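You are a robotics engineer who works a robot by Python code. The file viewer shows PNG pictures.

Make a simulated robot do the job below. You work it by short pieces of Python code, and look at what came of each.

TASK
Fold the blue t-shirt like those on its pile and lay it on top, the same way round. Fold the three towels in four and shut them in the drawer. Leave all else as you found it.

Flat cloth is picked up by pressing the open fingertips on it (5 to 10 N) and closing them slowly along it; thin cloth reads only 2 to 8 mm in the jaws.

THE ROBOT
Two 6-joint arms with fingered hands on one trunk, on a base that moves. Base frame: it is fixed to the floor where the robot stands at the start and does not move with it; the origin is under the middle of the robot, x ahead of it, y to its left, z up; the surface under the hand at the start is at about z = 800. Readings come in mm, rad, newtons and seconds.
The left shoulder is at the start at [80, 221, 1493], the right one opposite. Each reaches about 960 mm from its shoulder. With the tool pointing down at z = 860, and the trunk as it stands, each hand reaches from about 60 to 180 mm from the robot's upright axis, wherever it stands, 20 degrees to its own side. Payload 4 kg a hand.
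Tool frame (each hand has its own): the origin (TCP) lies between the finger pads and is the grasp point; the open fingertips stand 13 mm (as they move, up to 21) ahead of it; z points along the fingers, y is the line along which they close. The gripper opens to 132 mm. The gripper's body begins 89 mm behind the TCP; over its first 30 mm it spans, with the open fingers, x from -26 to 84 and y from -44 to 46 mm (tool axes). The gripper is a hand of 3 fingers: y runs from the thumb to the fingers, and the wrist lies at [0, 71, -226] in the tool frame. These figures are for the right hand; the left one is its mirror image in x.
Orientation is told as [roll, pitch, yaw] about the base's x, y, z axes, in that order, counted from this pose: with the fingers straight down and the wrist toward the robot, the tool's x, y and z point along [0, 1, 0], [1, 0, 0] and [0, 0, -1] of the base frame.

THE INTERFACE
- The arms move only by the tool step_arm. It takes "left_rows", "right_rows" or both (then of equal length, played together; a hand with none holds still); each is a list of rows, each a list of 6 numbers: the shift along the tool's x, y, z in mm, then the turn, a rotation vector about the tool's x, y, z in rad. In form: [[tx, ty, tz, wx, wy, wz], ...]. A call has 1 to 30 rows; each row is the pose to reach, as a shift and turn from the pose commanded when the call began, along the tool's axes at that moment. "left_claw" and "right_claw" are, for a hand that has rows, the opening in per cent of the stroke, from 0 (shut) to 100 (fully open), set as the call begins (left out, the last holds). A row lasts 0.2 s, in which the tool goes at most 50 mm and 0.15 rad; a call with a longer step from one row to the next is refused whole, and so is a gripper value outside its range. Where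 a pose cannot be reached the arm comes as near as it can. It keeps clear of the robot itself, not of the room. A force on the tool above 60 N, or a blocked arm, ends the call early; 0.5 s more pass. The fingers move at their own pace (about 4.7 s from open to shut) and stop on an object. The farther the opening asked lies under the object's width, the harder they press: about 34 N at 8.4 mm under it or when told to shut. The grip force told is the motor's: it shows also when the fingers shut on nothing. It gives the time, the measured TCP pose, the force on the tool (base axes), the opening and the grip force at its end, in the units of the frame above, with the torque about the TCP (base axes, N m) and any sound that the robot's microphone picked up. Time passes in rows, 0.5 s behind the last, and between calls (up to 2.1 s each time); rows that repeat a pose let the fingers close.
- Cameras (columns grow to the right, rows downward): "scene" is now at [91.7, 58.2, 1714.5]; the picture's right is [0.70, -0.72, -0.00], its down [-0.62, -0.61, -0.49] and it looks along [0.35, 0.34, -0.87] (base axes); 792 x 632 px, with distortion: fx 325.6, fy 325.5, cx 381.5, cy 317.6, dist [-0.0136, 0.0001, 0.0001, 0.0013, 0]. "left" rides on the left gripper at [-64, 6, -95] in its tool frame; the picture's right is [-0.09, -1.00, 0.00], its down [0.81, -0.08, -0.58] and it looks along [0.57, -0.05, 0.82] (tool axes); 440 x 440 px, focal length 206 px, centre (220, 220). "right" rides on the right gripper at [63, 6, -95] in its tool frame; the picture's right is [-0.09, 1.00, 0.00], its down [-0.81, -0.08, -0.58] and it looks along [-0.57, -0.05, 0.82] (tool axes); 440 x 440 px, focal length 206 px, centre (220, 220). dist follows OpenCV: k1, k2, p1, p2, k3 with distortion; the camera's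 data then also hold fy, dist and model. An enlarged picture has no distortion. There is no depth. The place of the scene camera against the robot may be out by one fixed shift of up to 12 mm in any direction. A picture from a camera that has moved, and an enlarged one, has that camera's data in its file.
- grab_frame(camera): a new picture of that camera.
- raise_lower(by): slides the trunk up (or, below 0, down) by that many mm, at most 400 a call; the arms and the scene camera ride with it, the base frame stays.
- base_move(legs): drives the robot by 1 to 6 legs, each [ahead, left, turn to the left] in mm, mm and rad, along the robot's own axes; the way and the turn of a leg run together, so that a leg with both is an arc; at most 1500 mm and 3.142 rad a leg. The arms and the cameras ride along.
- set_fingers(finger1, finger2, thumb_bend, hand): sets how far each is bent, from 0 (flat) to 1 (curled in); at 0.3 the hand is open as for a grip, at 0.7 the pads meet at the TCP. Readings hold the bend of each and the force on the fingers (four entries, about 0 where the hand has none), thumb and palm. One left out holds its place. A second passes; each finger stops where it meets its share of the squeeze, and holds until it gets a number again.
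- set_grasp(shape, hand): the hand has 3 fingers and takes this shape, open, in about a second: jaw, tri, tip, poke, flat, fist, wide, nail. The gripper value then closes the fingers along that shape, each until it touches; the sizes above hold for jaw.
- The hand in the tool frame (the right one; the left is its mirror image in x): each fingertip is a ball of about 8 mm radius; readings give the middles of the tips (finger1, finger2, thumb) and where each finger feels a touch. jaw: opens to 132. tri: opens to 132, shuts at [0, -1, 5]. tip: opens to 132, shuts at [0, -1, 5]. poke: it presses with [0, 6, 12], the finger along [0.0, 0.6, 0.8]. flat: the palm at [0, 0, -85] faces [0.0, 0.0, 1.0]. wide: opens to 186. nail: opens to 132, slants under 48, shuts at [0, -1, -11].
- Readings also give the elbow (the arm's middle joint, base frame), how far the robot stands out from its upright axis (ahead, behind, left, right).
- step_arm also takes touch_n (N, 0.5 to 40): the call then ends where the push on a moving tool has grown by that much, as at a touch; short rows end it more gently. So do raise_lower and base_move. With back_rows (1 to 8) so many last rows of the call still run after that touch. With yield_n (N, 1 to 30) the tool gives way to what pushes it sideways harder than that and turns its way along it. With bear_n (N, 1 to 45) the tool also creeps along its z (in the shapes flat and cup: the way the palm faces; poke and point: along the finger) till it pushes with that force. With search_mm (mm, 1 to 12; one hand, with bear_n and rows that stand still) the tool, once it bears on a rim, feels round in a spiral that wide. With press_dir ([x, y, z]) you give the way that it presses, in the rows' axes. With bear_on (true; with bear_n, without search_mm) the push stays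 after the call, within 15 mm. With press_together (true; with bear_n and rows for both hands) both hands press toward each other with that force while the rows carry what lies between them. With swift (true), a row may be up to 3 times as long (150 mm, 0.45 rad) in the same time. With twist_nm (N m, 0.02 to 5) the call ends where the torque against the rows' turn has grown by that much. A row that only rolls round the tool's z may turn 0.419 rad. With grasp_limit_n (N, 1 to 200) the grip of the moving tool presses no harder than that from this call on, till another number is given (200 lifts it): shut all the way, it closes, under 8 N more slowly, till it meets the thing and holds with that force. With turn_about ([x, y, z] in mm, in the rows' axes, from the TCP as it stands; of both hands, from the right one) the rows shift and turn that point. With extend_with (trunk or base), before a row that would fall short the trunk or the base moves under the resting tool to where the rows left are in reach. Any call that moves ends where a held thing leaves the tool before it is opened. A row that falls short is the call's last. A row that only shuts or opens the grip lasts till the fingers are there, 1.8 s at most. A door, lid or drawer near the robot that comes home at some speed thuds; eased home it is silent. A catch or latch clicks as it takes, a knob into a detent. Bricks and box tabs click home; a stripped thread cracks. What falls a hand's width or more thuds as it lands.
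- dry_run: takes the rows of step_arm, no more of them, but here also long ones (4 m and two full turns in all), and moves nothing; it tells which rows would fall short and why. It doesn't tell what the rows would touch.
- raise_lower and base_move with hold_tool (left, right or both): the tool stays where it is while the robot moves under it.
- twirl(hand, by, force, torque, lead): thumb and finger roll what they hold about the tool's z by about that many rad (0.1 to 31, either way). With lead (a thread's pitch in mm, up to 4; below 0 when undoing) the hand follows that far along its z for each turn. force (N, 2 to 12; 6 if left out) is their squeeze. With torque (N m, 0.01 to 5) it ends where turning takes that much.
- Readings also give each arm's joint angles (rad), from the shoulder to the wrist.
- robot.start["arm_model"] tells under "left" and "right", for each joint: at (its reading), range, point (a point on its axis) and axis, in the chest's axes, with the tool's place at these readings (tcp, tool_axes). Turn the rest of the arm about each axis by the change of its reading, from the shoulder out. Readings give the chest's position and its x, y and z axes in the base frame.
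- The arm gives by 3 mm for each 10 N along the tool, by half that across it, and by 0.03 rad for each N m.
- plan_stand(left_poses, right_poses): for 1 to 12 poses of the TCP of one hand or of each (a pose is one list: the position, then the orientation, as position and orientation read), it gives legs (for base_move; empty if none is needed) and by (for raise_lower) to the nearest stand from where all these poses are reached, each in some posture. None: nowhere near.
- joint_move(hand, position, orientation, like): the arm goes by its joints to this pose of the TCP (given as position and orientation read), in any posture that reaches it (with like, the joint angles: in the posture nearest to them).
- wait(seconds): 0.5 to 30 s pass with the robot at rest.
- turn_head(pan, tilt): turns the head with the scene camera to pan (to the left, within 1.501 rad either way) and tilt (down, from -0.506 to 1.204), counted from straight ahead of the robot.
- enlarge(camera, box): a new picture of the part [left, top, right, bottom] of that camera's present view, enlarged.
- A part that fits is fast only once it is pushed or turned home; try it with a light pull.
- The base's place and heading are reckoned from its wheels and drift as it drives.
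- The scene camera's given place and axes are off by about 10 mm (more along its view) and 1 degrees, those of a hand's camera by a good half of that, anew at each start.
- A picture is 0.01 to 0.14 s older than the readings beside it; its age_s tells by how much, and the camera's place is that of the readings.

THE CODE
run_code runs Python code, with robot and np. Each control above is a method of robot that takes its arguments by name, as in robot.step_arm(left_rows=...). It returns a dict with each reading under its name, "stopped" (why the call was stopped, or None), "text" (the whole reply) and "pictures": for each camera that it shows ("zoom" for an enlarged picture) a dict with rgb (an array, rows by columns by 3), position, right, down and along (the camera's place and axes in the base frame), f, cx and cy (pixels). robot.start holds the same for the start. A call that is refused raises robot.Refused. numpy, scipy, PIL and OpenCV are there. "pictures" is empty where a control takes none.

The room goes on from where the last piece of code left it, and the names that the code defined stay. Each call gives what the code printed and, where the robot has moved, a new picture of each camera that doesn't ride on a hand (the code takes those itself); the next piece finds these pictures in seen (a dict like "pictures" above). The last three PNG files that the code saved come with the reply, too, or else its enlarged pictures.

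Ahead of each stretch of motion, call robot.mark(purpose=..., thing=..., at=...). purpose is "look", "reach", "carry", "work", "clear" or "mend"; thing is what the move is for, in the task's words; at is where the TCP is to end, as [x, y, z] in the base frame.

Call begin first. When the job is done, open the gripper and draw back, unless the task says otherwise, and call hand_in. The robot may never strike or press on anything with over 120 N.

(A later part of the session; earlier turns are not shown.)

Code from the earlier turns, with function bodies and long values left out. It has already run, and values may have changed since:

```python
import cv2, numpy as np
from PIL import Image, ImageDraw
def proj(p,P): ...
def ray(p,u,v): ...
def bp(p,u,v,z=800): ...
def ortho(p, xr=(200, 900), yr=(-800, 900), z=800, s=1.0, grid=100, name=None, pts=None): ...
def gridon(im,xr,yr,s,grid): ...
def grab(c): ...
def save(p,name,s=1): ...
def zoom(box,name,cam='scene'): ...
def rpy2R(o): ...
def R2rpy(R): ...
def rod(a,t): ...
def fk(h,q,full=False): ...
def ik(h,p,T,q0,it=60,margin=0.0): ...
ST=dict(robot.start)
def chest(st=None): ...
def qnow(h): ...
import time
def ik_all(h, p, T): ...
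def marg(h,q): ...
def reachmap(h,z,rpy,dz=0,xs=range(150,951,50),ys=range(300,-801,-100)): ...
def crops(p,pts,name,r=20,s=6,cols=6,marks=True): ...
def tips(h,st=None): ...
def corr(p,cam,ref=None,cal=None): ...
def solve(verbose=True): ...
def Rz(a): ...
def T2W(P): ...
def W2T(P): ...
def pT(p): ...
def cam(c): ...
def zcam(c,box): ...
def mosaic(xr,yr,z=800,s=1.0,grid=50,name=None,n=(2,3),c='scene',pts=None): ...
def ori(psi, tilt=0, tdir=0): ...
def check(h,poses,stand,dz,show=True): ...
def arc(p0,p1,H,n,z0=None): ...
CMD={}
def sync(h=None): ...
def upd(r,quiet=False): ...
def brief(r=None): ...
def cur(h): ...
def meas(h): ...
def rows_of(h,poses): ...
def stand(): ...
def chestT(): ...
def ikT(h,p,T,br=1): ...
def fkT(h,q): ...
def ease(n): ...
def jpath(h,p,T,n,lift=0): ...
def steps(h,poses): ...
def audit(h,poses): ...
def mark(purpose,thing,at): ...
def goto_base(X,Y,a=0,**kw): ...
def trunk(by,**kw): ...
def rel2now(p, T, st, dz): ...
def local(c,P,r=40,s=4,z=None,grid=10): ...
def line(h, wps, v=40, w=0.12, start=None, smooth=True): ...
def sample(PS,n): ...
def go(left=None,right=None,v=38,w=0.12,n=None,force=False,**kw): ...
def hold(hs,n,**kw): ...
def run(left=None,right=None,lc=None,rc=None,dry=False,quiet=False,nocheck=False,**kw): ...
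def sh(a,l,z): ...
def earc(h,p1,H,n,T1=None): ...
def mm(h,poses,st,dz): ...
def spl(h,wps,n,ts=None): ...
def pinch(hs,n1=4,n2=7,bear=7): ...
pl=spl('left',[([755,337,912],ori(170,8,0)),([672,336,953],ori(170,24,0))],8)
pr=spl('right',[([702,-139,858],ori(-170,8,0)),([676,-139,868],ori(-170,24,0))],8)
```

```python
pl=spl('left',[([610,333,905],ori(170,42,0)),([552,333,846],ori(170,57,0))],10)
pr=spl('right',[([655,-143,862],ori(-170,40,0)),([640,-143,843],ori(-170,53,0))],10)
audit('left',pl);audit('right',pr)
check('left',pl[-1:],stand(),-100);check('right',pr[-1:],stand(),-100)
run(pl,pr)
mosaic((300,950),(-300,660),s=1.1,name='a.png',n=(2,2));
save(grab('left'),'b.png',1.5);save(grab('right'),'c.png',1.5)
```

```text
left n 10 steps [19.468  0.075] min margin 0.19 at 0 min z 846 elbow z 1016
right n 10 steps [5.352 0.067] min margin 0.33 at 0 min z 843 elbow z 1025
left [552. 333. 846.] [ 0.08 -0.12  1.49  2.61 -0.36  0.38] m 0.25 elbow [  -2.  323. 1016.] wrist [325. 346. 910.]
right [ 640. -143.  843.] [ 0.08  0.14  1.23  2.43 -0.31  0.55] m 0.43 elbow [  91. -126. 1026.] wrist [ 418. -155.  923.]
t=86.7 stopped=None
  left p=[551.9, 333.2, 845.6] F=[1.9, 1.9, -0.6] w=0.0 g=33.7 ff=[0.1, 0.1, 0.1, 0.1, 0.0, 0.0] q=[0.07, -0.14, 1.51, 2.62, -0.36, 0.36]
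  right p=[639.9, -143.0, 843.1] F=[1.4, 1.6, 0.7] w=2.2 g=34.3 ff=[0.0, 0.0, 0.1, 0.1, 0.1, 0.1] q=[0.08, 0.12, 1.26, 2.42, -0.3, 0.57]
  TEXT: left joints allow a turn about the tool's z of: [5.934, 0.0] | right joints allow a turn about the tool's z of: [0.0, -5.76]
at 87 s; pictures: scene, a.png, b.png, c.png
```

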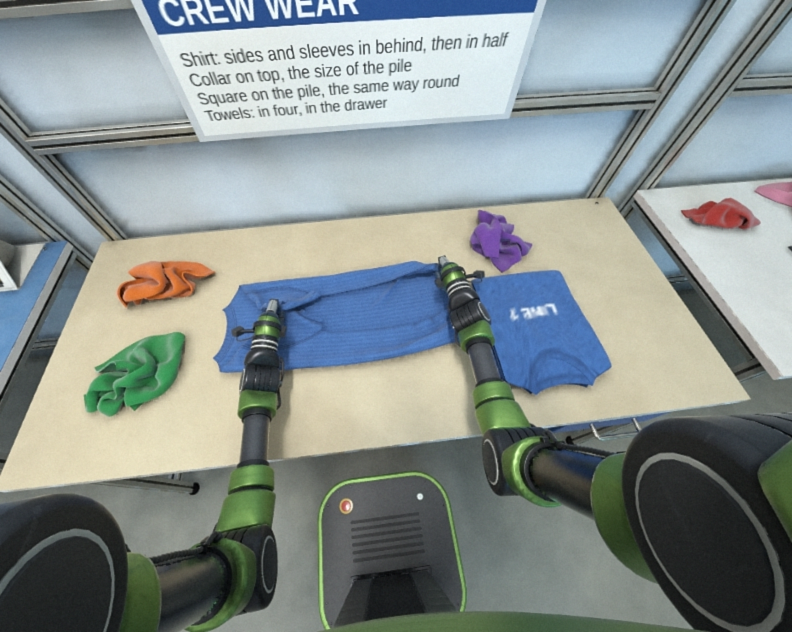

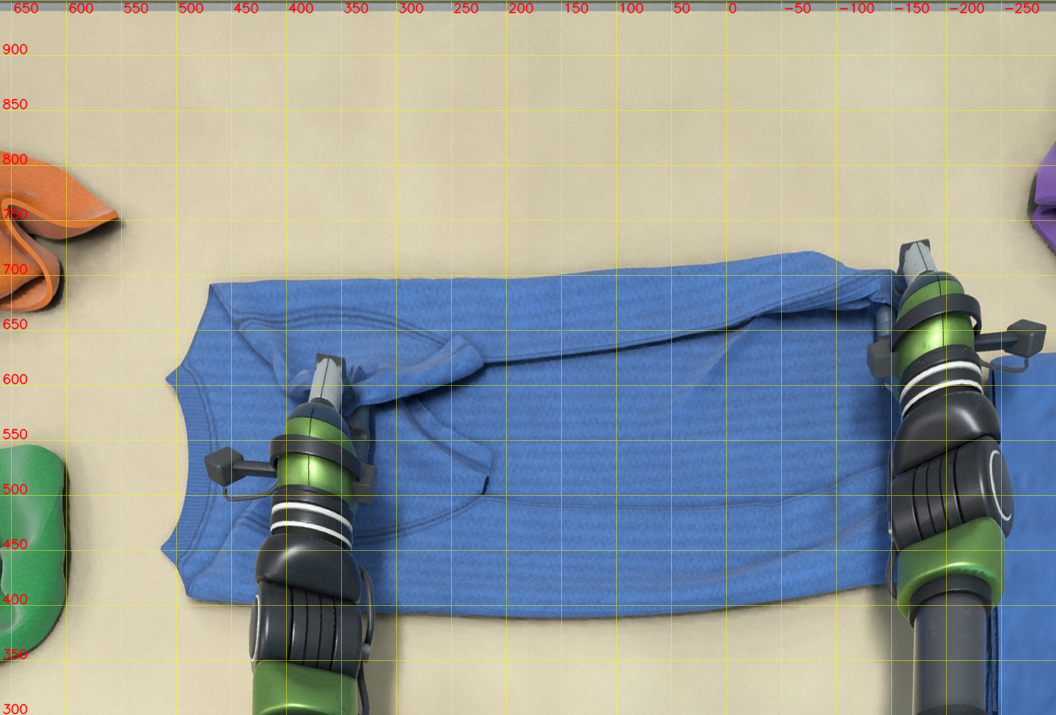

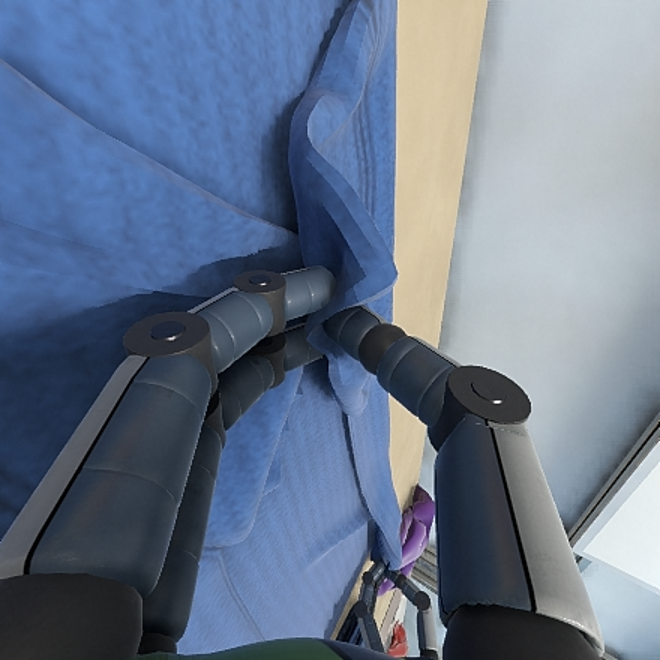

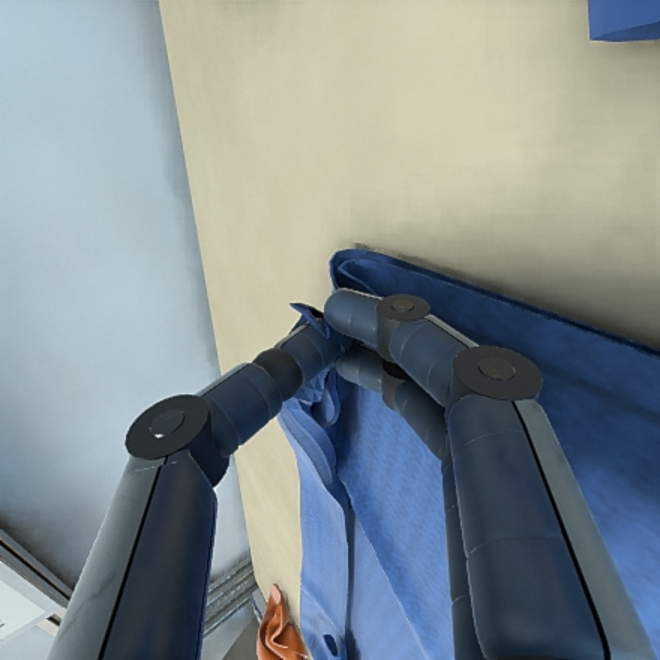

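```python
go([([524,333,843],ori(170,57,0))],[([592,-143,841],ori(-170,53,0))],n=5)
mosaic((300,800),(-300,660),z=812,s=1.3,name='a.png',n=(1,3));
save(grab('left'),'b.png',1.5);save(grab('right'),'c.png',1.5)
```

```text
left n 5 steps [6.86 0.  ] min margin 0.26 at 4 min z 843 elbow z 1017
right n 5 steps [11.703  0.   ] min margin 0.44 at 0 min z 841 elbow z 1018
t=88.4 stopped=None
  left p=[523.8, 333.3, 843.7] F=[2.2, 1.5, -1.0] w=0.0 g=33.7 ff=[0.1, 0.0, 0.0, 0.0, 0.0, 0.1] q=[0.08, -0.21, 1.57, 2.62, -0.38, 0.36]
  right p=[591.5, -143.0, 841.7] F=[1.4, 1.5, 0.0] w=2.2 g=34.2 ff=[0.1, 0.0, 0.1, 0.0, 0.0, 0.1] q=[0.09, -0.01, 1.42, 2.35, -0.3, 0.64]
  TEXT: left joints allow a turn about the tool's z of: [5.934, 0.0] | right joints allow a turn about the tool's z of: [0.0, -5.76]
at 89 s; pictures: scene, a.png, b.png, c.png
```

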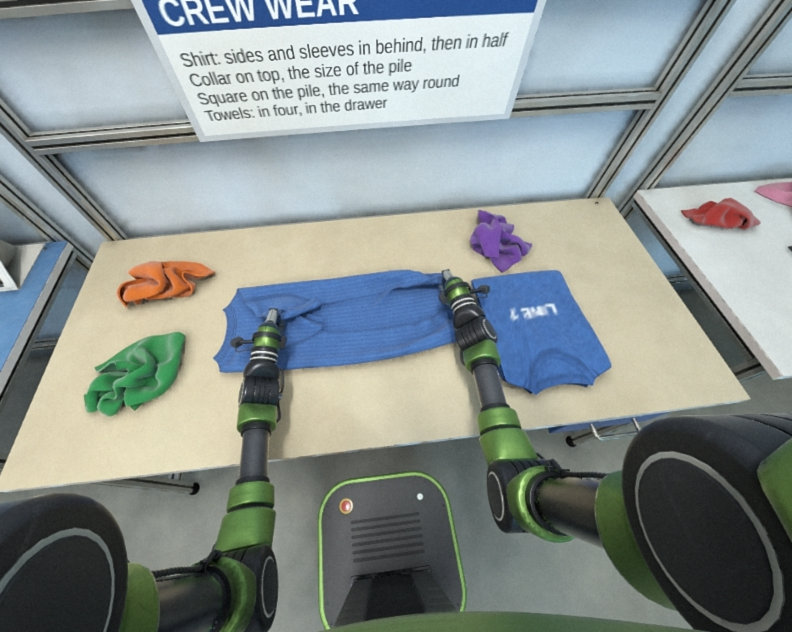

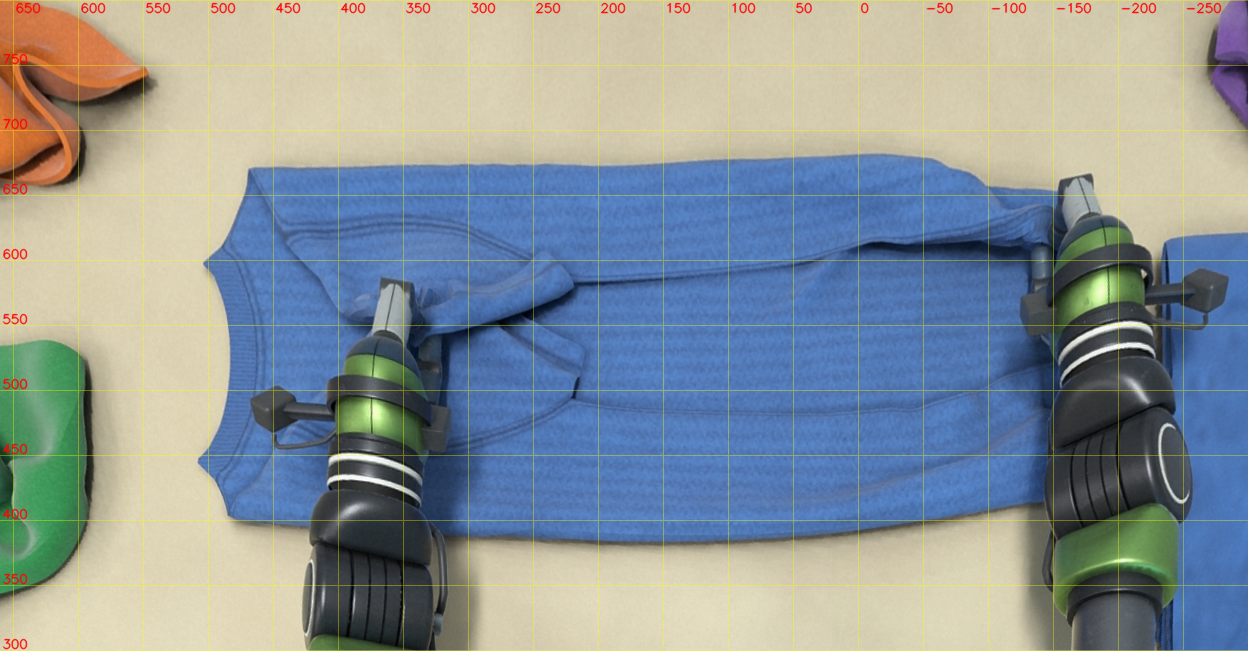

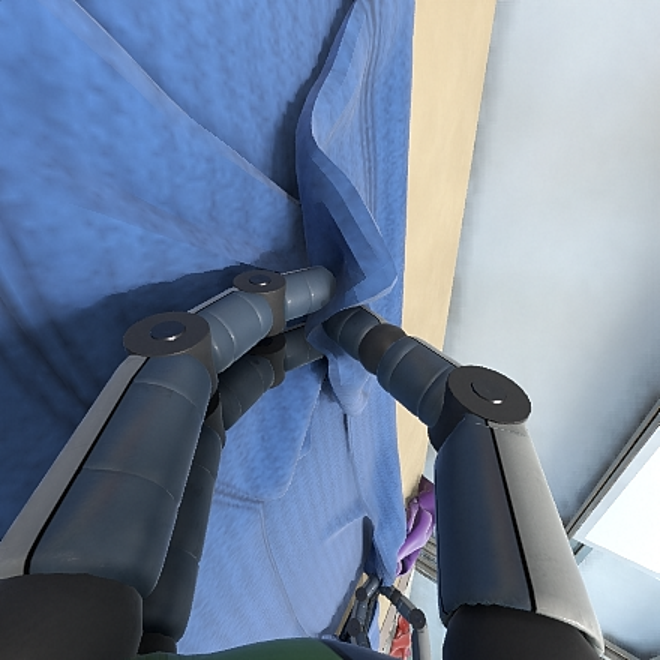

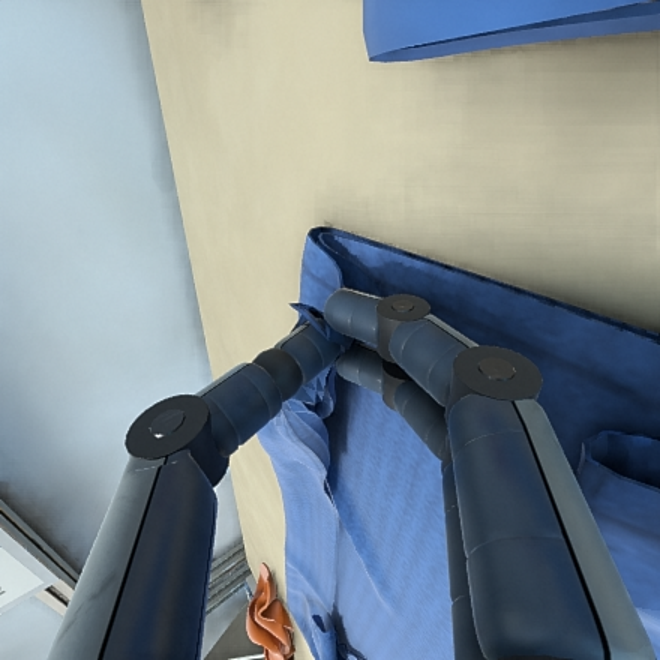

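```python
go([([510,333,842],ori(170,57,0))],[([588,-143,840],ori(-170,53,0))],n=2,quiet=True)
mark('clear','blue t-shirt',[480,333,890])
pl=spl('left',[([506,333,842],ori(170,56,0)),([490,333,845],ori(170,50,0)),([470,333,865],ori(170,38,0)),([465,333,900],ori(170,25,0))],12)
pr=spl('right',[([584,-143,840],ori(-170,52,0)),([568,-143,843],ori(-170,47,0)),([548,-143,863],ori(-170,36,0)),([545,-143,900],ori(-170,25,0))],12)
audit('left',pl);audit('right',pr)
run(pl,pr,lc=28,rc=28)
mosaic((300,800),(-300,660),z=812,s=1.3,name='a.png',n=(1,3));
save(grab('left'),'b.png',1.5);save(grab('right'),'c.png',1.5)
```

```text
left n 2 steps [7.018 0.   ] min margin 0.26 at 1 min z 842 elbow z 1019
right n 2 steps [2.062 0.   ] min margin 0.49 at 1 min z 840 elbow z 1017
left n 12 steps [12.603  0.085] min margin 0.23 at 11 min z 842 elbow z 1019
right n 12 steps [12.648  0.078] min margin 0.25 at 11 min z 840 elbow z 1016
t=92.6 stopped=None
  left p=[465.0, 333.2, 900.4] F=[0.5, 0.5, -0.4] w=37.4 g=0.1 ff=[0.1, 0.0, 0.1, 0.1, 0.1, 0.0] q=[0.08, -0.22, 2.07, 0.27, -0.74, 2.78]
  right p=[544.7, -142.5, 900.1] F=[0.6, 0.7, 0.0] w=37.4 g=0.1 ff=[0.1, 0.0, 0.0, 0.0, 0.0, 0.1] q=[0.09, 0.01, 1.84, 0.3, -0.75, 2.74]
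  TEXT: left joints allow a turn about the tool's z of: [1.92, 0.0] | right joints allow a turn about the tool's z of: [0.0, -2.094]
at 93 s; pictures: scene, a.png, b.png, c.png
```

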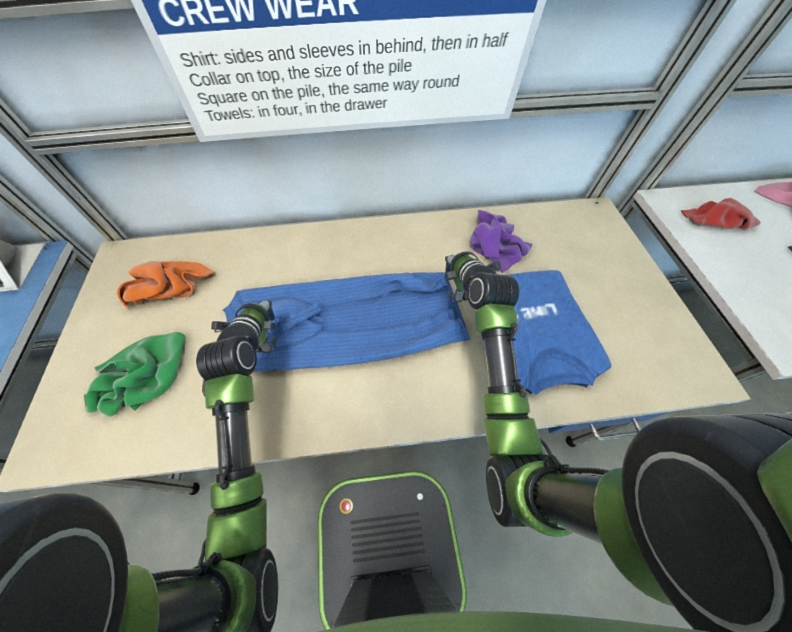

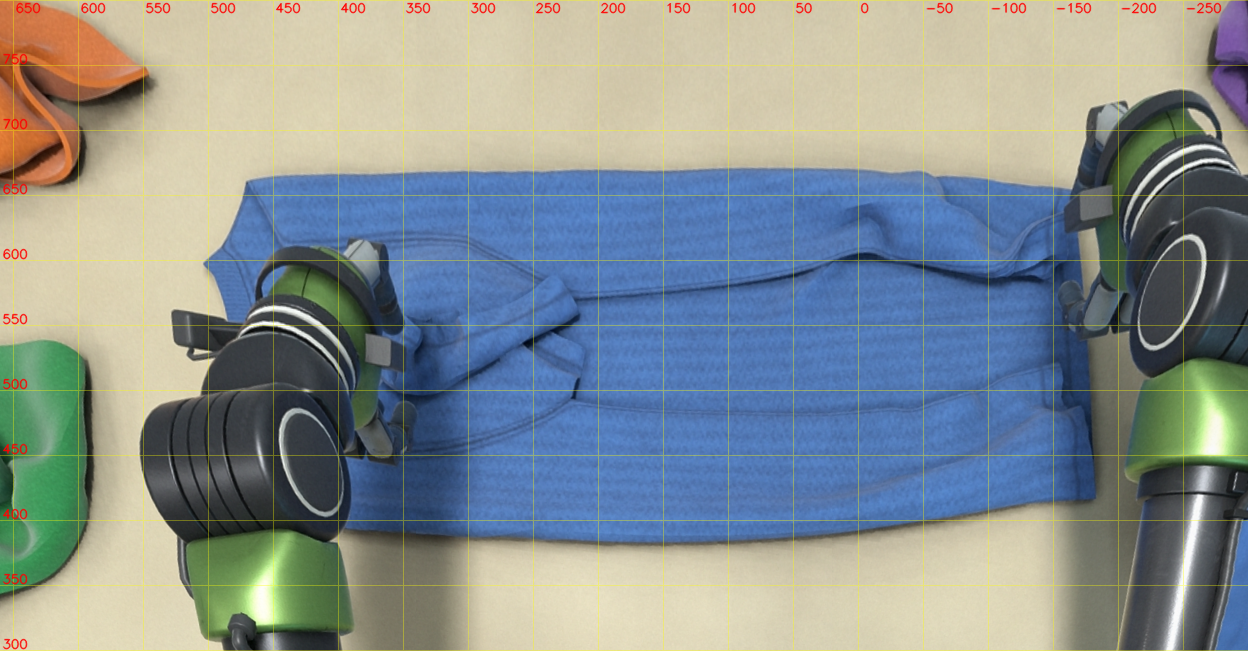

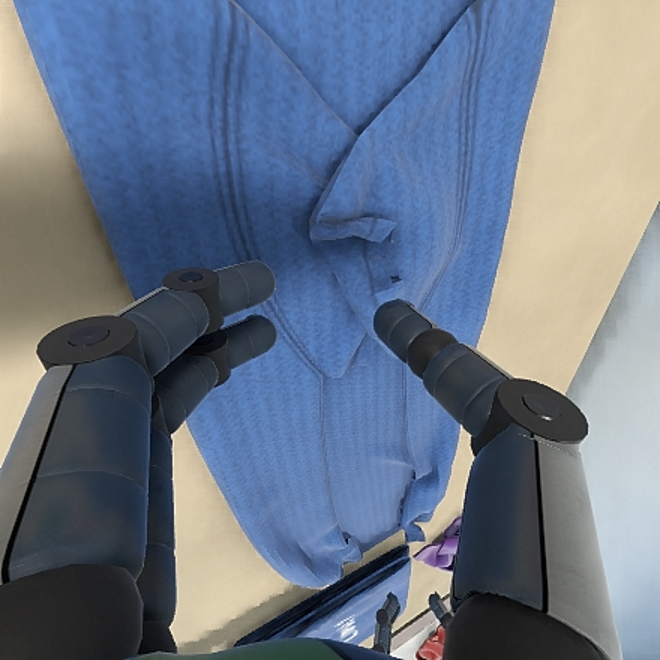

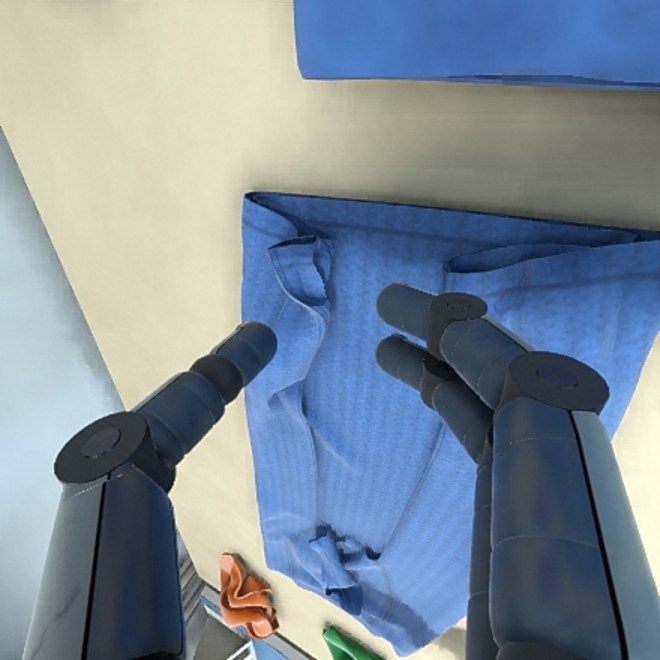

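```python
def segd(a,b,c,d):
    t=np.linspace(0,1,7)[:,None];A=a+(b-a)*t;v=d-c
    s=np.clip(((A-c)@v)/(v@v+1e-9),0,1)[:,None];return np.linalg.norm(A-(c+s*v),axis=1).min()
def caps(h,q):
    p,T,A,P=fk(h,q,True);sx=63 if h=='right' else -63
    return [(P[1],P[2],60),(P[2],P[4],50),(P[4],P[5],58),(P[5],p-T[:,2]*85,45),(p-T[:,2]*85,p-T[:,2]*25,40),(p-T[:,2]*105,p+T@[sx,6,-100],22)]
def evalpair(L,R,st,dz):
    c=np.array([st[0],st[1],1492.+dz]);C=Rz(st[2]);Q={};m=9
    for h,(p,T) in(('left',L),('right',R)):
        s=ik_all(h,C.T@(np.array(p,float)-c),C.T@T)
        if not s:return -9,0,None
        q=s[1];Q[h]=q;m=min(m,marg(h,q),(q[2]-0.5)/2,(q[1]+0.5))
    if m<-0.05: return m,0,Q
    d=min(segd(a,b,e,f)-r1-r2 for a,b,r1 in caps('left',Q['left'])[1:] for e,f,r2 in caps('right',Q['right'])[1:])
    return m,d,Q
def score(seq,st,dz):
    s=9
    for L,R in seq:
        m,d,Q=evalpair(L,R,st,dz);s=min(s,m,d/300) if m>=-0.05 else min(s,m)
        if s<-0.05:break
    return s
import itertools
def pair(y,z,pl,pr,t=0,xn=428,xf=642): return ([xn,y,z],ori(pl,t,90)),([xf,y,z],ori(pr,t,90))
res=[]
t0=time.time()
for al,X,Y,dz,pl,pr in itertools.product((0,0.35,0.6),(-60,0,60),(80,160,240,320),(0,-50,-100),(105,120),(-95,-110)):
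    s1=score([pair(437,815,pl,pr),pair(280,1020,pl,pr)],(X,Y,al),dz)
    if s1<0:continue
    s2=score([pair(80,1020,pl,pr),pair(-100,845,pl,pr,20)],(X,Y-200,al),dz)
    res.append((round(min(s1,s2),2),round(s1,2),round(s2,2),al,X,Y,dz,pl,pr))
print(time.time()-t0)
for r in sorted(res,reverse=True)[:15]:print(r)
print()
for r in sorted(res,key=lambda r:-r[1])[:10]:print(r)
```

```text
2.327420949935913
(np.float64(0.06), np.float64(0.07), np.float64(0.06), 0.6, 60, 80, -50, 105, -95)
(np.float64(0.05), np.float64(0.08), np.float64(0.05), 0.6, 60, 80, -50, 120, -95)
(np.float64(0.05), np.float64(0.07), np.float64(0.05), 0.6, 60, 80, -50, 105, -110)
(np.float64(0.04), np.float64(0.12), np.float64(0.04), 0.6, 60, 80, -50, 120, -110)
(np.float64(0.03), np.float64(0.09), np.float64(0.03), 0.6, 60, 80, -100, 120, -95)
(np.float64(0.03), np.float64(0.03), np.float64(0.03), 0.6, 0, 80, -100, 105, -110)
(np.float64(0.02), np.float64(0.09), np.float64(0.02), 0.6, 60, 80, -100, 120, -110)
(np.float64(0.02), np.float64(0.08), np.float64(0.02), 0.6, 0, 80, -100, 120, -110)
(np.float64(0.01), np.float64(0.01), np.float64(0.03), 0.6, 0, 80, -100, 120, -95)
(np.float64(0.01), np.float64(0.01), np.float64(0.03), 0.6, 0, 80, -100, 105, -95)
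(np.float64(0.0), np.float64(0.07), np.float64(0.0), 0.35, 60, 160, -50, 105, -95)
(np.float64(-0.01), np.float64(0.12), np.float64(-0.01), 0.35, 60, 160, -50, 105, -110)
(np.float64(-0.01), np.float64(0.07), np.float64(-0.01), 0.35, 60, 160, -50, 120, -95)
(np.float64(-0.02), np.float64(0.12), np.float64(-0.02), 0.35, 60, 160, -50, 120, -110)
(np.float64(-0.02), np.float64(0.05), np.float64(-0.02), 0.35, 0, 160, -100, 105, -110)

(np.float64(-0.1), np.float64(0.23), np.float64(-0.1), 0.6, 60, 160, -50, 120, -95)
(np.float64(-0.1), np.float64(0.21), np.float64(-0.1), 0.6, 60, 160, -50, 120, -110)
(np.float64(-0.1), np.float64(0.19), np.float64(-0.1), 0.6, 0, 160, -100, 120, -95)
(np.float64(-0.05), np.float64(0.19), np.float64(-0.05), 0.6, 60, 160, 0, 105, -110)
(np.float64(-0.07), np.float64(0.19), np.float64(-0.07), 0.6, 60, 160, 0, 120, -110)
(np.float64(-0.08), np.float64(0.18), np.float64(-0.08), 0.6, 60, 160, -50, 105, -95)
(np.float64(-0.09), np.float64(0.18), np.float64(-0.09), 0.6, 60, 160, -50, 105, -110)
(np.float64(-0.13), np.float64(0.18), np.float64(-0.13), 0.6, 60, 160, -100, 120, -110)
(np.float64(-0.13), np.float64(0.17), np.float64(-0.13), 0.35, 60, 240, -50, 105, -95)
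(np.float64(-0.15), np.float64(0.17), np.float64(-0.15), 0.35, 60, 240, -50, 120, -95)
at 93 s; pictures: none, as the robot has not moved
```

```python
for al in (0.5,0.7):
  r1=[];r2=[]
  for X,dz,pl,pr in itertools.product((0,50,100),(0,-50,-100),(110,125),(-90,-105)):
    for Y in (40,80,120,160,200):
        r1.append((round(float(score([pair(437,815,pl,pr),pair(330,940,pl,pr),pair(240,1040,pl,pr)],(X,Y,al),dz)),2),al,X,Y,dz,pl,pr))
    for Y in (-320,-280,-240,-200,-160,-120):
        r2.append((round(float(score([pair(90,1040,pl,pr),pair(0,940,pl,pr,15),pair(-100,845,pl,pr,35)],(X,Y,al),dz)),2),al,X,Y,dz,pl,pr))
  print(sorted(r1,reverse=True)[:6]);print(sorted(r2,reverse=True)[:6])
```

```text
[(0.23, 0.5, 100, 120, -50, 125, -105), (0.2, 0.5, 100, 160, 0, 125, -105), (0.2, 0.5, 100, 160, 0, 110, -105), (0.2, 0.5, 100, 120, -50, 125, -90), (0.19, 0.5, 100, 160, -50, 125, -105), (0.19, 0.5, 100, 160, -50, 110, -105)]
[(0.18, 0.5, 0, -240, 0, 125, -105), (0.17, 0.5, 50, -240, 0, 125, -90), (0.17, 0.5, 50, -240, 0, 125, -105), (0.16, 0.5, 100, -200, 0, 125, -90), (0.15, 0.5, 100, -200, 0, 125, -105), (0.14, 0.5, 50, -200, 0, 125, -90)]
[(0.24, 0.7, 100, 120, 0, 125, -105), (0.24, 0.7, 100, 120, 0, 110, -105), (0.23, 0.7, 100, 80, -50, 125, -105), (0.22, 0.7, 100, 120, 0, 125, -90), (0.22, 0.7, 100, 120, 0, 110, -90), (0.22, 0.7, 100, 80, -50, 125, -90)]
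[(0.22, 0.7, 0, -320, 0, 125, -105), (0.2, 0.7, 0, -280, 0, 125, -90), (0.19, 0.7, 0, -280, 0, 125, -105), (0.17, 0.7, 50, -280, 0, 125, -90), (0.17, 0.7, 50, -280, 0, 125, -105), (0.17, 0.7, 0, -320, 0, 125, -90)]
at 93 s; pictures: none, as the robot has not moved
```

```python
for X,Y,dz in itertools.product((40,70),(50,80),(-30,-60)):
    print(X,Y,dz,round(score([pair(437,815,120,-100),pair(330,1005,120,-100)],(X,Y,0.6),dz),2),round(score([pair(70,1005,120,-100),pair(-100,845,120,-100,30)],(X,Y-260,0.6),dz),2))
mark('reach','blue t-shirt',[428,437,850])
trunk(55)
goto_base(65,70,0.6)
pl=jpath('left',[432,437,862],ori(115),14);pr=jpath('right',[642,437,862],ori(-100),14)
audit('left',pl);audit('right',pr)
run(pl,pr,lc=33,rc=33)
mosaic((300,800),(-300,660),z=806,s=1.3,name='a.png',n=(1,3));
save(grab('left'),'b.png',1.5);save(grab('right'),'c.png',1.5)
```

```text
40 50 -30 -9 0.15
40 50 -60 -9 0.14
40 80 -30 -9 0.1
40 80 -60 0.06 0.09
70 50 -30 -9 0.16
70 50 -60 0.04 0.12
70 80 -30 0.06 0.11
70 80 -60 0.15 0.1
t=93.8 stopped=None
  left p=[464.7, 333.3, 954.4] F=[0.7, 0.5, -0.9] w=37.4 g=0.0 ff=[0.0, 0.1, 0.0, 0.0, 0.0, 0.0] q=[0.08, -0.22, 2.06, 0.27, -0.74, 2.78]
  right p=[544.3, -142.8, 954.9] F=[0.6, 0.9, 0.0] w=37.4 g=0.0 ff=[0.0, 0.1, 0.0, 0.0, 0.0, 0.0] q=[0.09, 0.01, 1.84, 0.3, -0.75, 2.74]
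t=96.1 stopped=None
  left p=[353.2, 576.3, 956.1] F=[-0.1, 0.6, 0.0] w=37.4 g=0.1 ff=[0.0, 0.1, 0.0, 0.0, 0.0, 0.0] q=[0.08, -0.22, 2.07, 0.27, -0.74, 2.78]
  right p=[703.2, 244.2, 956.5] F=[0.4, 0.8, 0.3] w=37.4 g=0.2 ff=[0.0, 0.0, 0.0, 0.1, 0.0, 0.0] q=[0.09, 0.01, 1.85, 0.3, -0.75, 2.74]
  stand [63.803 71.375  0.636]
left n 14 steps [16.376  0.151] min margin 0.29 at 0 min z 861 elbow z 1071
right n 14 steps [20.223  0.063] min margin 0.26 at 0 min z 862 elbow z 1074
t=99.4 stopped=None
  left p=[433.8, 437.6, 861.0] F=[0.0, 0.0, 0.0] w=43.2 g=0.1 ff=[0.1, 0.1, 0.0, 0.0, 0.0, 0.0] q=[-0.17, 0.19, 1.5, 0.7, -1.67, 1.62]
  right p=[643.4, 437.7, 860.9] F=[0.3, 0.2, -0.1] w=43.2 g=0.1 ff=[0.1, 0.0, 0.0, 0.0, 0.0, 0.0] q=[-0.22, 0.53, 0.99, 0.42, -0.94, 2.46]
  TEXT: left joints allow a turn about the tool's z of: [0.524, -1.222] | right joints allow a turn about the tool's z of: [0.349, -0.873]
at 99 s; pictures: scene, a.png, b.png, c.png
```

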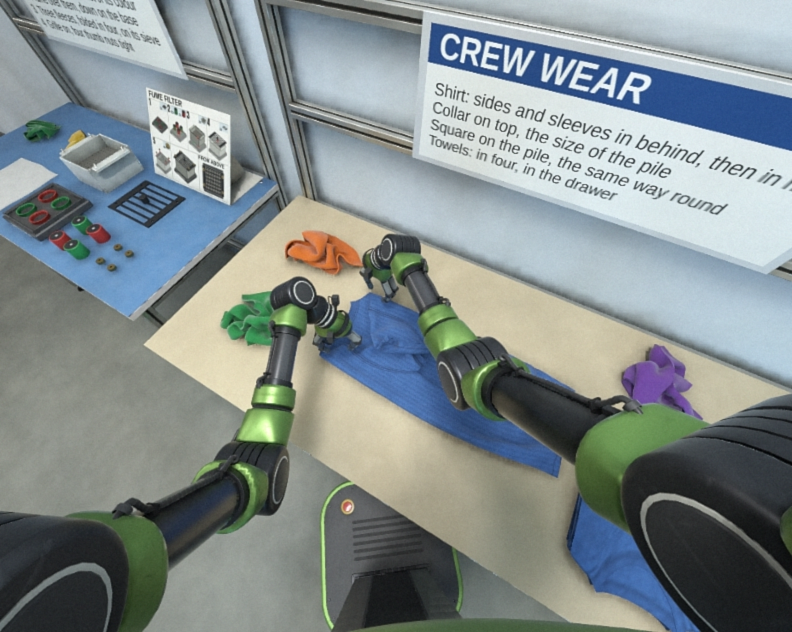

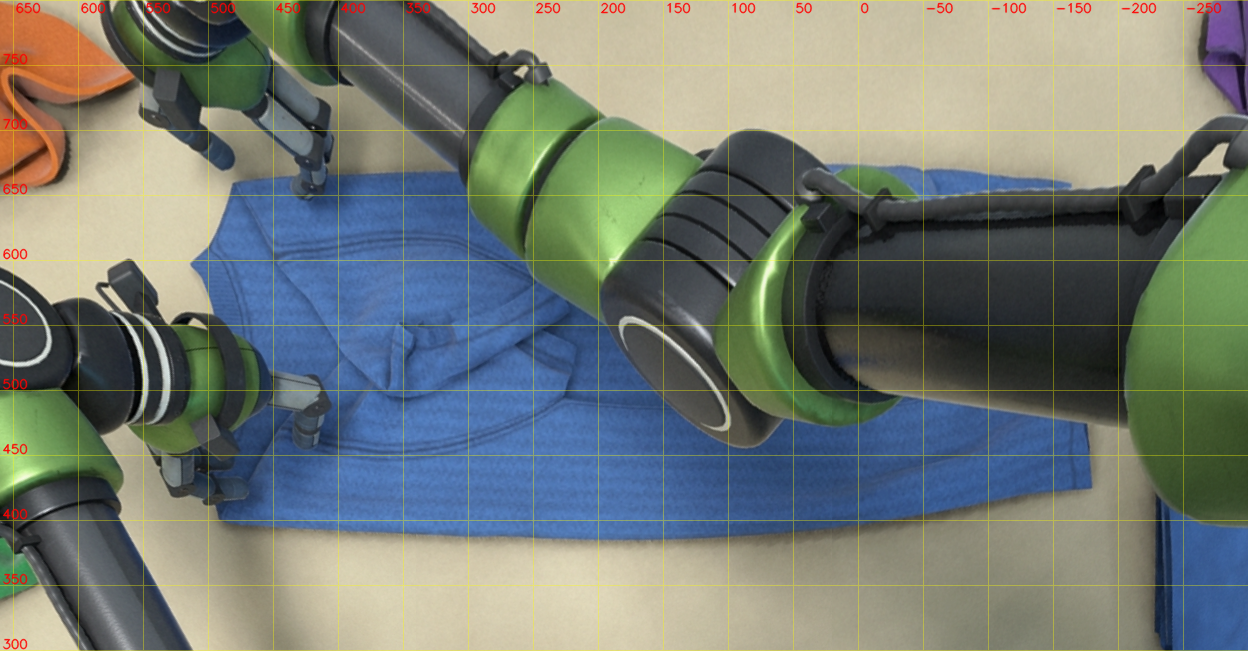

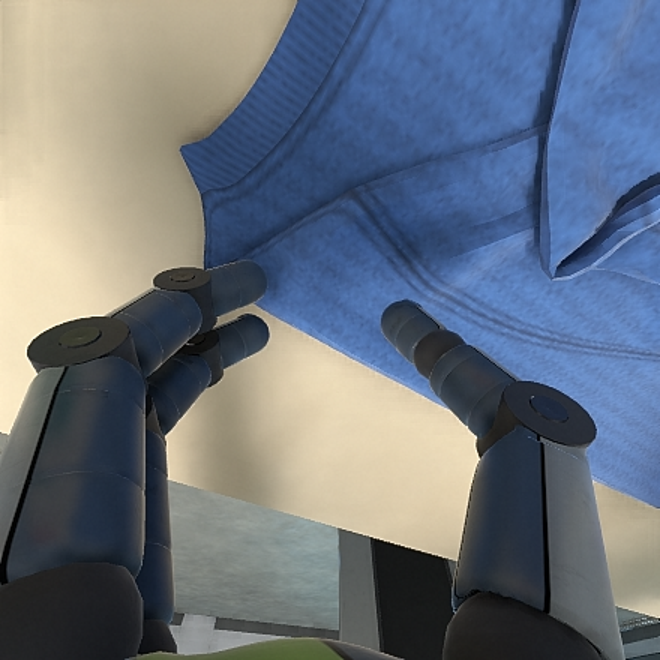

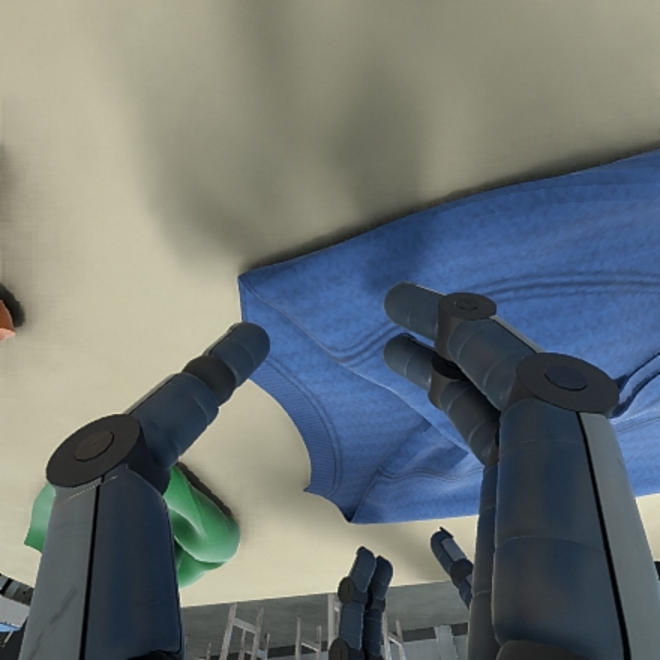

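```python
def tipspots(h,p,T,w=None):
    ft=np.array(ST[h+'_fingertips'])
    if w is not None: ft=np.array([[12,w/2+8.5,5],[-12,w/2+8.5,5],[0,-w/2-9,4]])
    return np.array(p)+ft@T.T
def show_spots(c,xr,yr,z,spots,s=3):
    full=cam(c)
    if c=='scene': im=mosaic(xr,yr,z,s,0,n=(1,1))
    else: im=ortho(full,xr,yr,z,s,0)
    im=gridon(im,xr,yr,s,20 if s>=3 else 50)
    for q in spots: cv2.circle(im,(int((yr[1]-q[1])*s),int((xr[1]-q[0])*s)),int(8*s),(255,0,0),1)
    return im
GL=([433,448,815],ori(112));GR=([637,440,815],ori(-100))
im=np.hstack([show_spots('left',(370,530),(380,540),808,tipspots('left',*GL)),show_spots('right',(550,710),(380,540),808,tipspots('right',*GR))]);Image.fromarray(im).save('a.png')
```

```text
at 99 s; pictures: a.png
```

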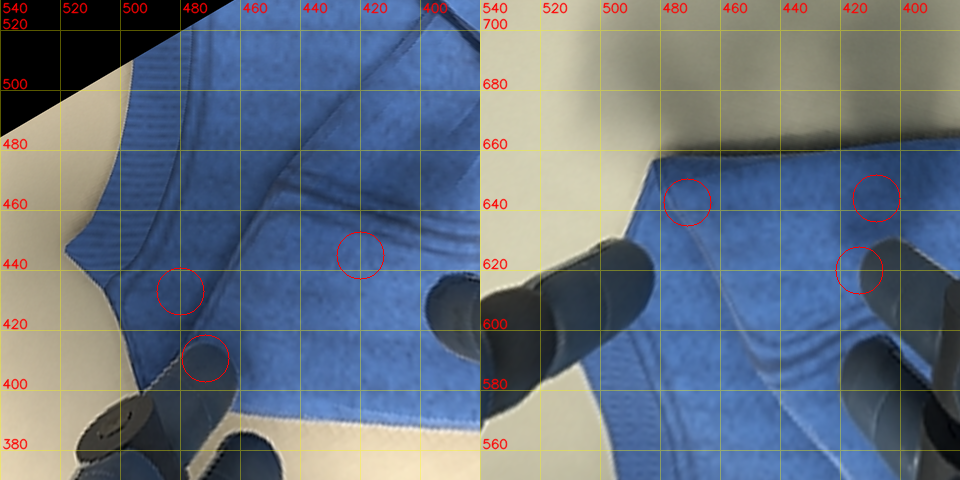

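```python
def pinch(hs,n1=5,n2=9,bear=7.5):
    hold(hs,n1,bear_n=bear,quiet=True,nocheck=True)
    print('  down',[ (np.round(meas(h)[0],1).tolist(),ST[h+'_ft_force']) for h in hs])
    hold(hs,n2,bear_n=bear,lc=0 if 'left' in hs else None,rc=0 if 'right' in hs else None,nocheck=True)
    for h in hs:
        print('  tips',ST[h+'_fingertips'])
        p,T=CMD[h];CMD[h]=(p+T[:,2]*0.3*max(0,-np.dot(ST[h+'_ft_force'],T[:,2])),T)
sync()
go([([430,452,840],ori(112)),([430,452,823],ori(112))],[([637,442,840],ori(-100)),([637,442,823],ori(-100))],n=5,quiet=True)
mark('work','blue t-shirt',[430,445,855])
pinch(['left','right'])
go([([430,445,855],ori(112))],[([637,435,855],ori(-100))],n=3)
mosaic((300,800),(-300,660),z=806,s=1.3,name='a.png',n=(1,3));
save(grab('left'),'b.png',1.5);save(grab('right'),'c.png',1.5)
```

```text
left n 5 steps [10.269  0.02 ] min margin 0.33 at 1 min z 823 elbow z 1088
right n 5 steps [9.465 0.002] min margin 0.56 at 0 min z 823 elbow z 1147
  down [([429.5, 452.1, 817.6], [0.1, 0.0, 6.5]), ([637.2, 442.4, 817.3], [-0.5, -0.5, 6.5])]
t=107.1 stopped=None
  left p=[430.2, 452.2, 816.6] F=[-0.1, -0.1, 8.1] w=4.8 g=34.2 ff=[0.0, 0.1, 0.0, 0.0, 0.1, 0.0] q=[-0.14, 0.23, 1.31, 0.7, -1.62, 1.46]
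  right p=[636.8, 442.4, 816.8] F=[-0.2, -0.4, 6.5] w=1.3 g=33.2 ff=[0.0, 0.1, 0.0, 0.0, 0.0, 0.0] q=[-0.23, 0.59, 0.76, 0.48, -0.78, 2.36]
  TEXT: left joints allow a turn about the tool's z of: [0.873, -1.396] | right joints allow a turn about the tool's z of: [0.349, -0.524]
  tips [[-11.7, -0.4, 4.5], [11.9, 2.4, 4.5], [-0.5, -17.4, 2.6]]
  tips [[12.4, 12.6, 3.4], [-11.8, 9.4, 5.0], [0.0, -2.0, 2.0]]
left n 3 steps [16.587  0.002] min margin 0.30 at 2 min z 826 elbow z 1090
right n 3 steps [16.333  0.003] min margin 0.55 at 2 min z 827 elbow z 1144
t=108.2 stopped=None
  left p=[429.4, 445.2, 854.3] F=[0.6, -0.4, -0.3] w=4.8 g=34.6 ff=[0.1, 0.1, 0.1, 0.0, 0.1, 0.0] q=[-0.15, 0.2, 1.46, 0.7, -1.71, 1.55]
  right p=[637.0, 434.0, 853.0] F=[0.0, 0.3, 0.3] w=1.0 g=34.1 ff=[0.1, 0.0, 0.1, 0.1, 0.1, 0.0] q=[-0.22, 0.51, 1.0, 0.41, -0.93, 2.46]
  TEXT: left joints allow a turn about the tool's z of: [0.524, -1.396] | right joints allow a turn about the tool's z of: [0.349, -1.047]
at 109 s; pictures: scene, a.png, b.png, c.png
```

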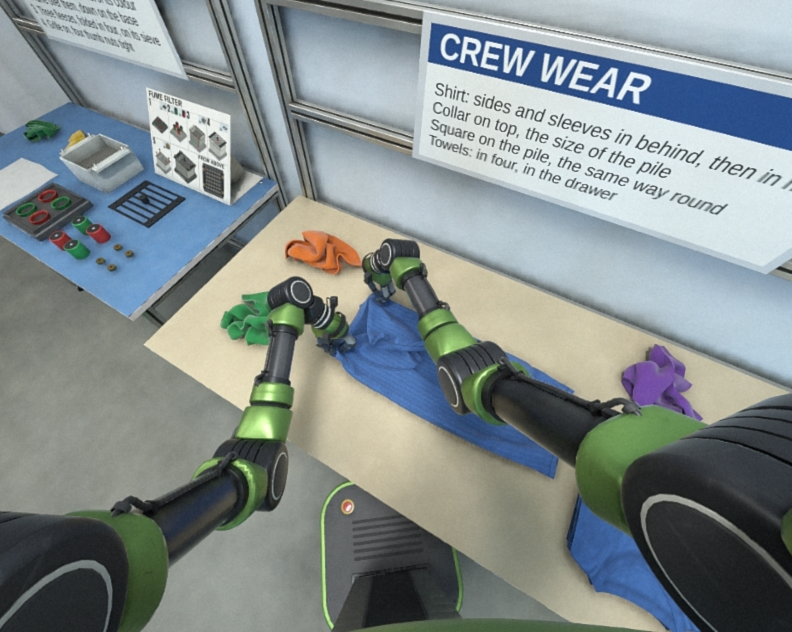

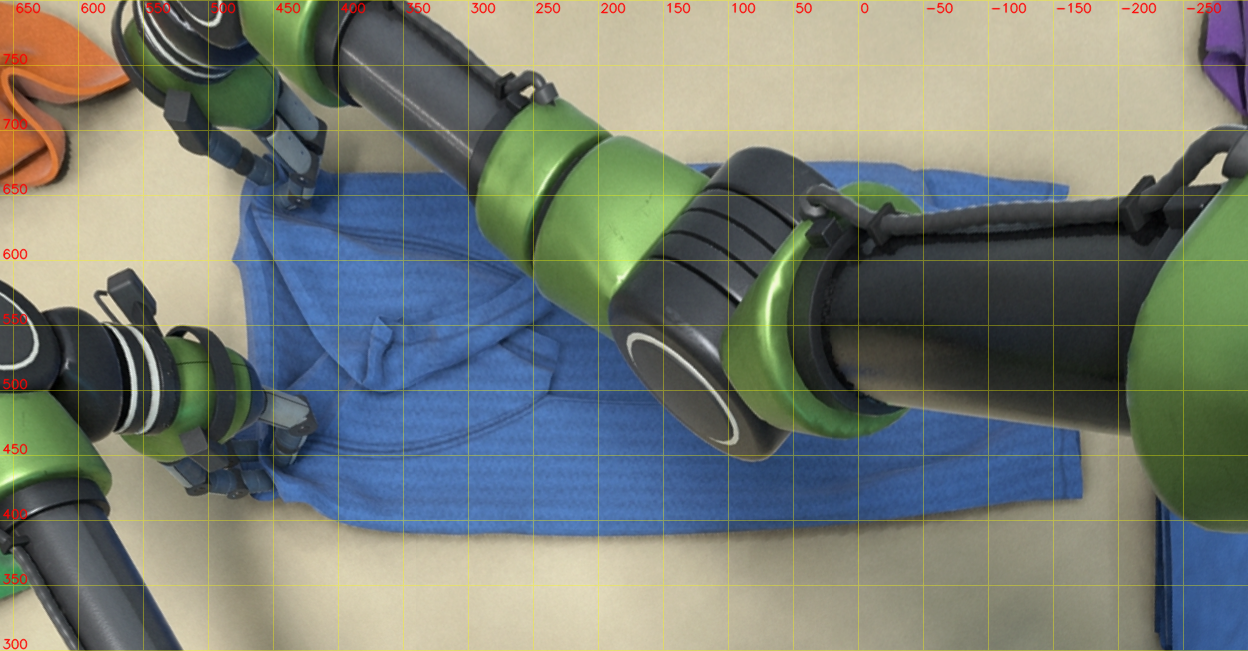

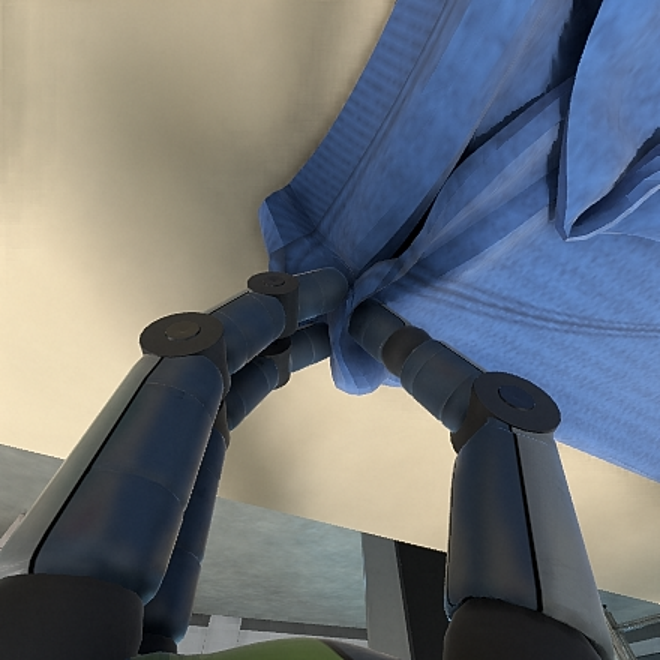

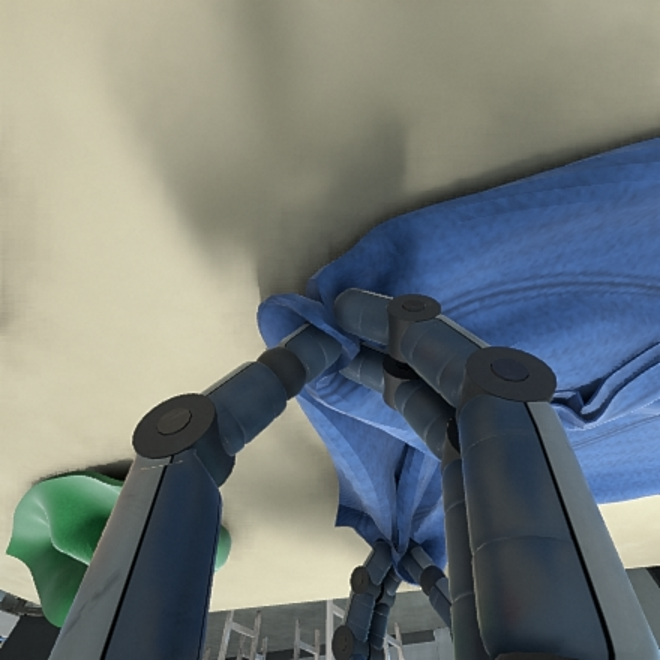

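```python
s0=stand();dz=chestT()[0][2]-1492
print(score([pair(95,1010,112,-100),pair(0,915,112,-100,20),pair(-70,850,112,-100,35)],(s0[0],s0[1]-220,s0[2]),dz))
sync()
mark('work','blue t-shirt',[430,-60,850])
pl=spl('left',[([429,390,925],ori(112)),([428,315,1010],ori(112))],8)
pr=spl('right',[([638,382,925],ori(-100)),([639,310,1010],ori(-100))],8)
audit('left',pl);audit('right',pr)
run(pl,pr)
save(zcam('scene',[290,200,600,480]),'b.png')
goto_base(s0[0],s0[1]-220,s0[2])
save(zcam('scene',[220,180,530,460]),'c.png')
mosaic((300,800),(-300,660),z=806,s=1.3,name='a.png',n=(1,3));
```

```text
0.05847169663123968
left n 8 steps [31.629  0.001] min margin 0.12 at 7 min z 866 elbow z 1083
right n 8 steps [31.144  0.002] min margin 0.47 at 7 min z 865 elbow z 1104
t=110.7 stopped=None
  left p=[428.3, 314.4, 1009.8] F=[1.0, 0.2, -0.6] w=4.8 g=33.8 ff=[0.0, 0.1, 0.0, 0.0, 0.0, 0.0] q=[-0.44, 0.18, 1.96, 0.73, -1.89, 2.08]
  right p=[639.3, 309.3, 1009.7] F=[0.1, 0.3, -0.5] w=1.0 g=33.6 ff=[0.1, 0.0, 0.0, 0.0, 0.0, 0.0] q=[-0.05, 0.32, 1.76, 0.44, -1.52, 2.52]
  TEXT: left joints allow a turn about the tool's z of: [0.175, -1.047] | right joints allow a turn about the tool's z of: [0.349, -0.873]
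t=113.8 stopped=None
  left p=[429.1, 99.7, 1009.8] F=[0.9, -0.3, -0.4] w=4.8 g=33.4 ff=[0.0, 0.1, 0.1, 0.0, 0.0, 0.1] q=[-0.44, 0.17, 1.97, 0.72, -1.89, 2.08]
  right p=[639.9, 95.4, 1009.6] F=[-0.6, 0.2, 0.5] w=1.0 g=33.8 ff=[0.0, 0.0, 0.1, 0.0, 0.1, 0.0] q=[-0.04, 0.32, 1.76, 0.44, -1.52, 2.53]
  stand [  63.918 -145.7      0.637]
at 115 s; pictures: scene, b.png, c.png, a.png
```

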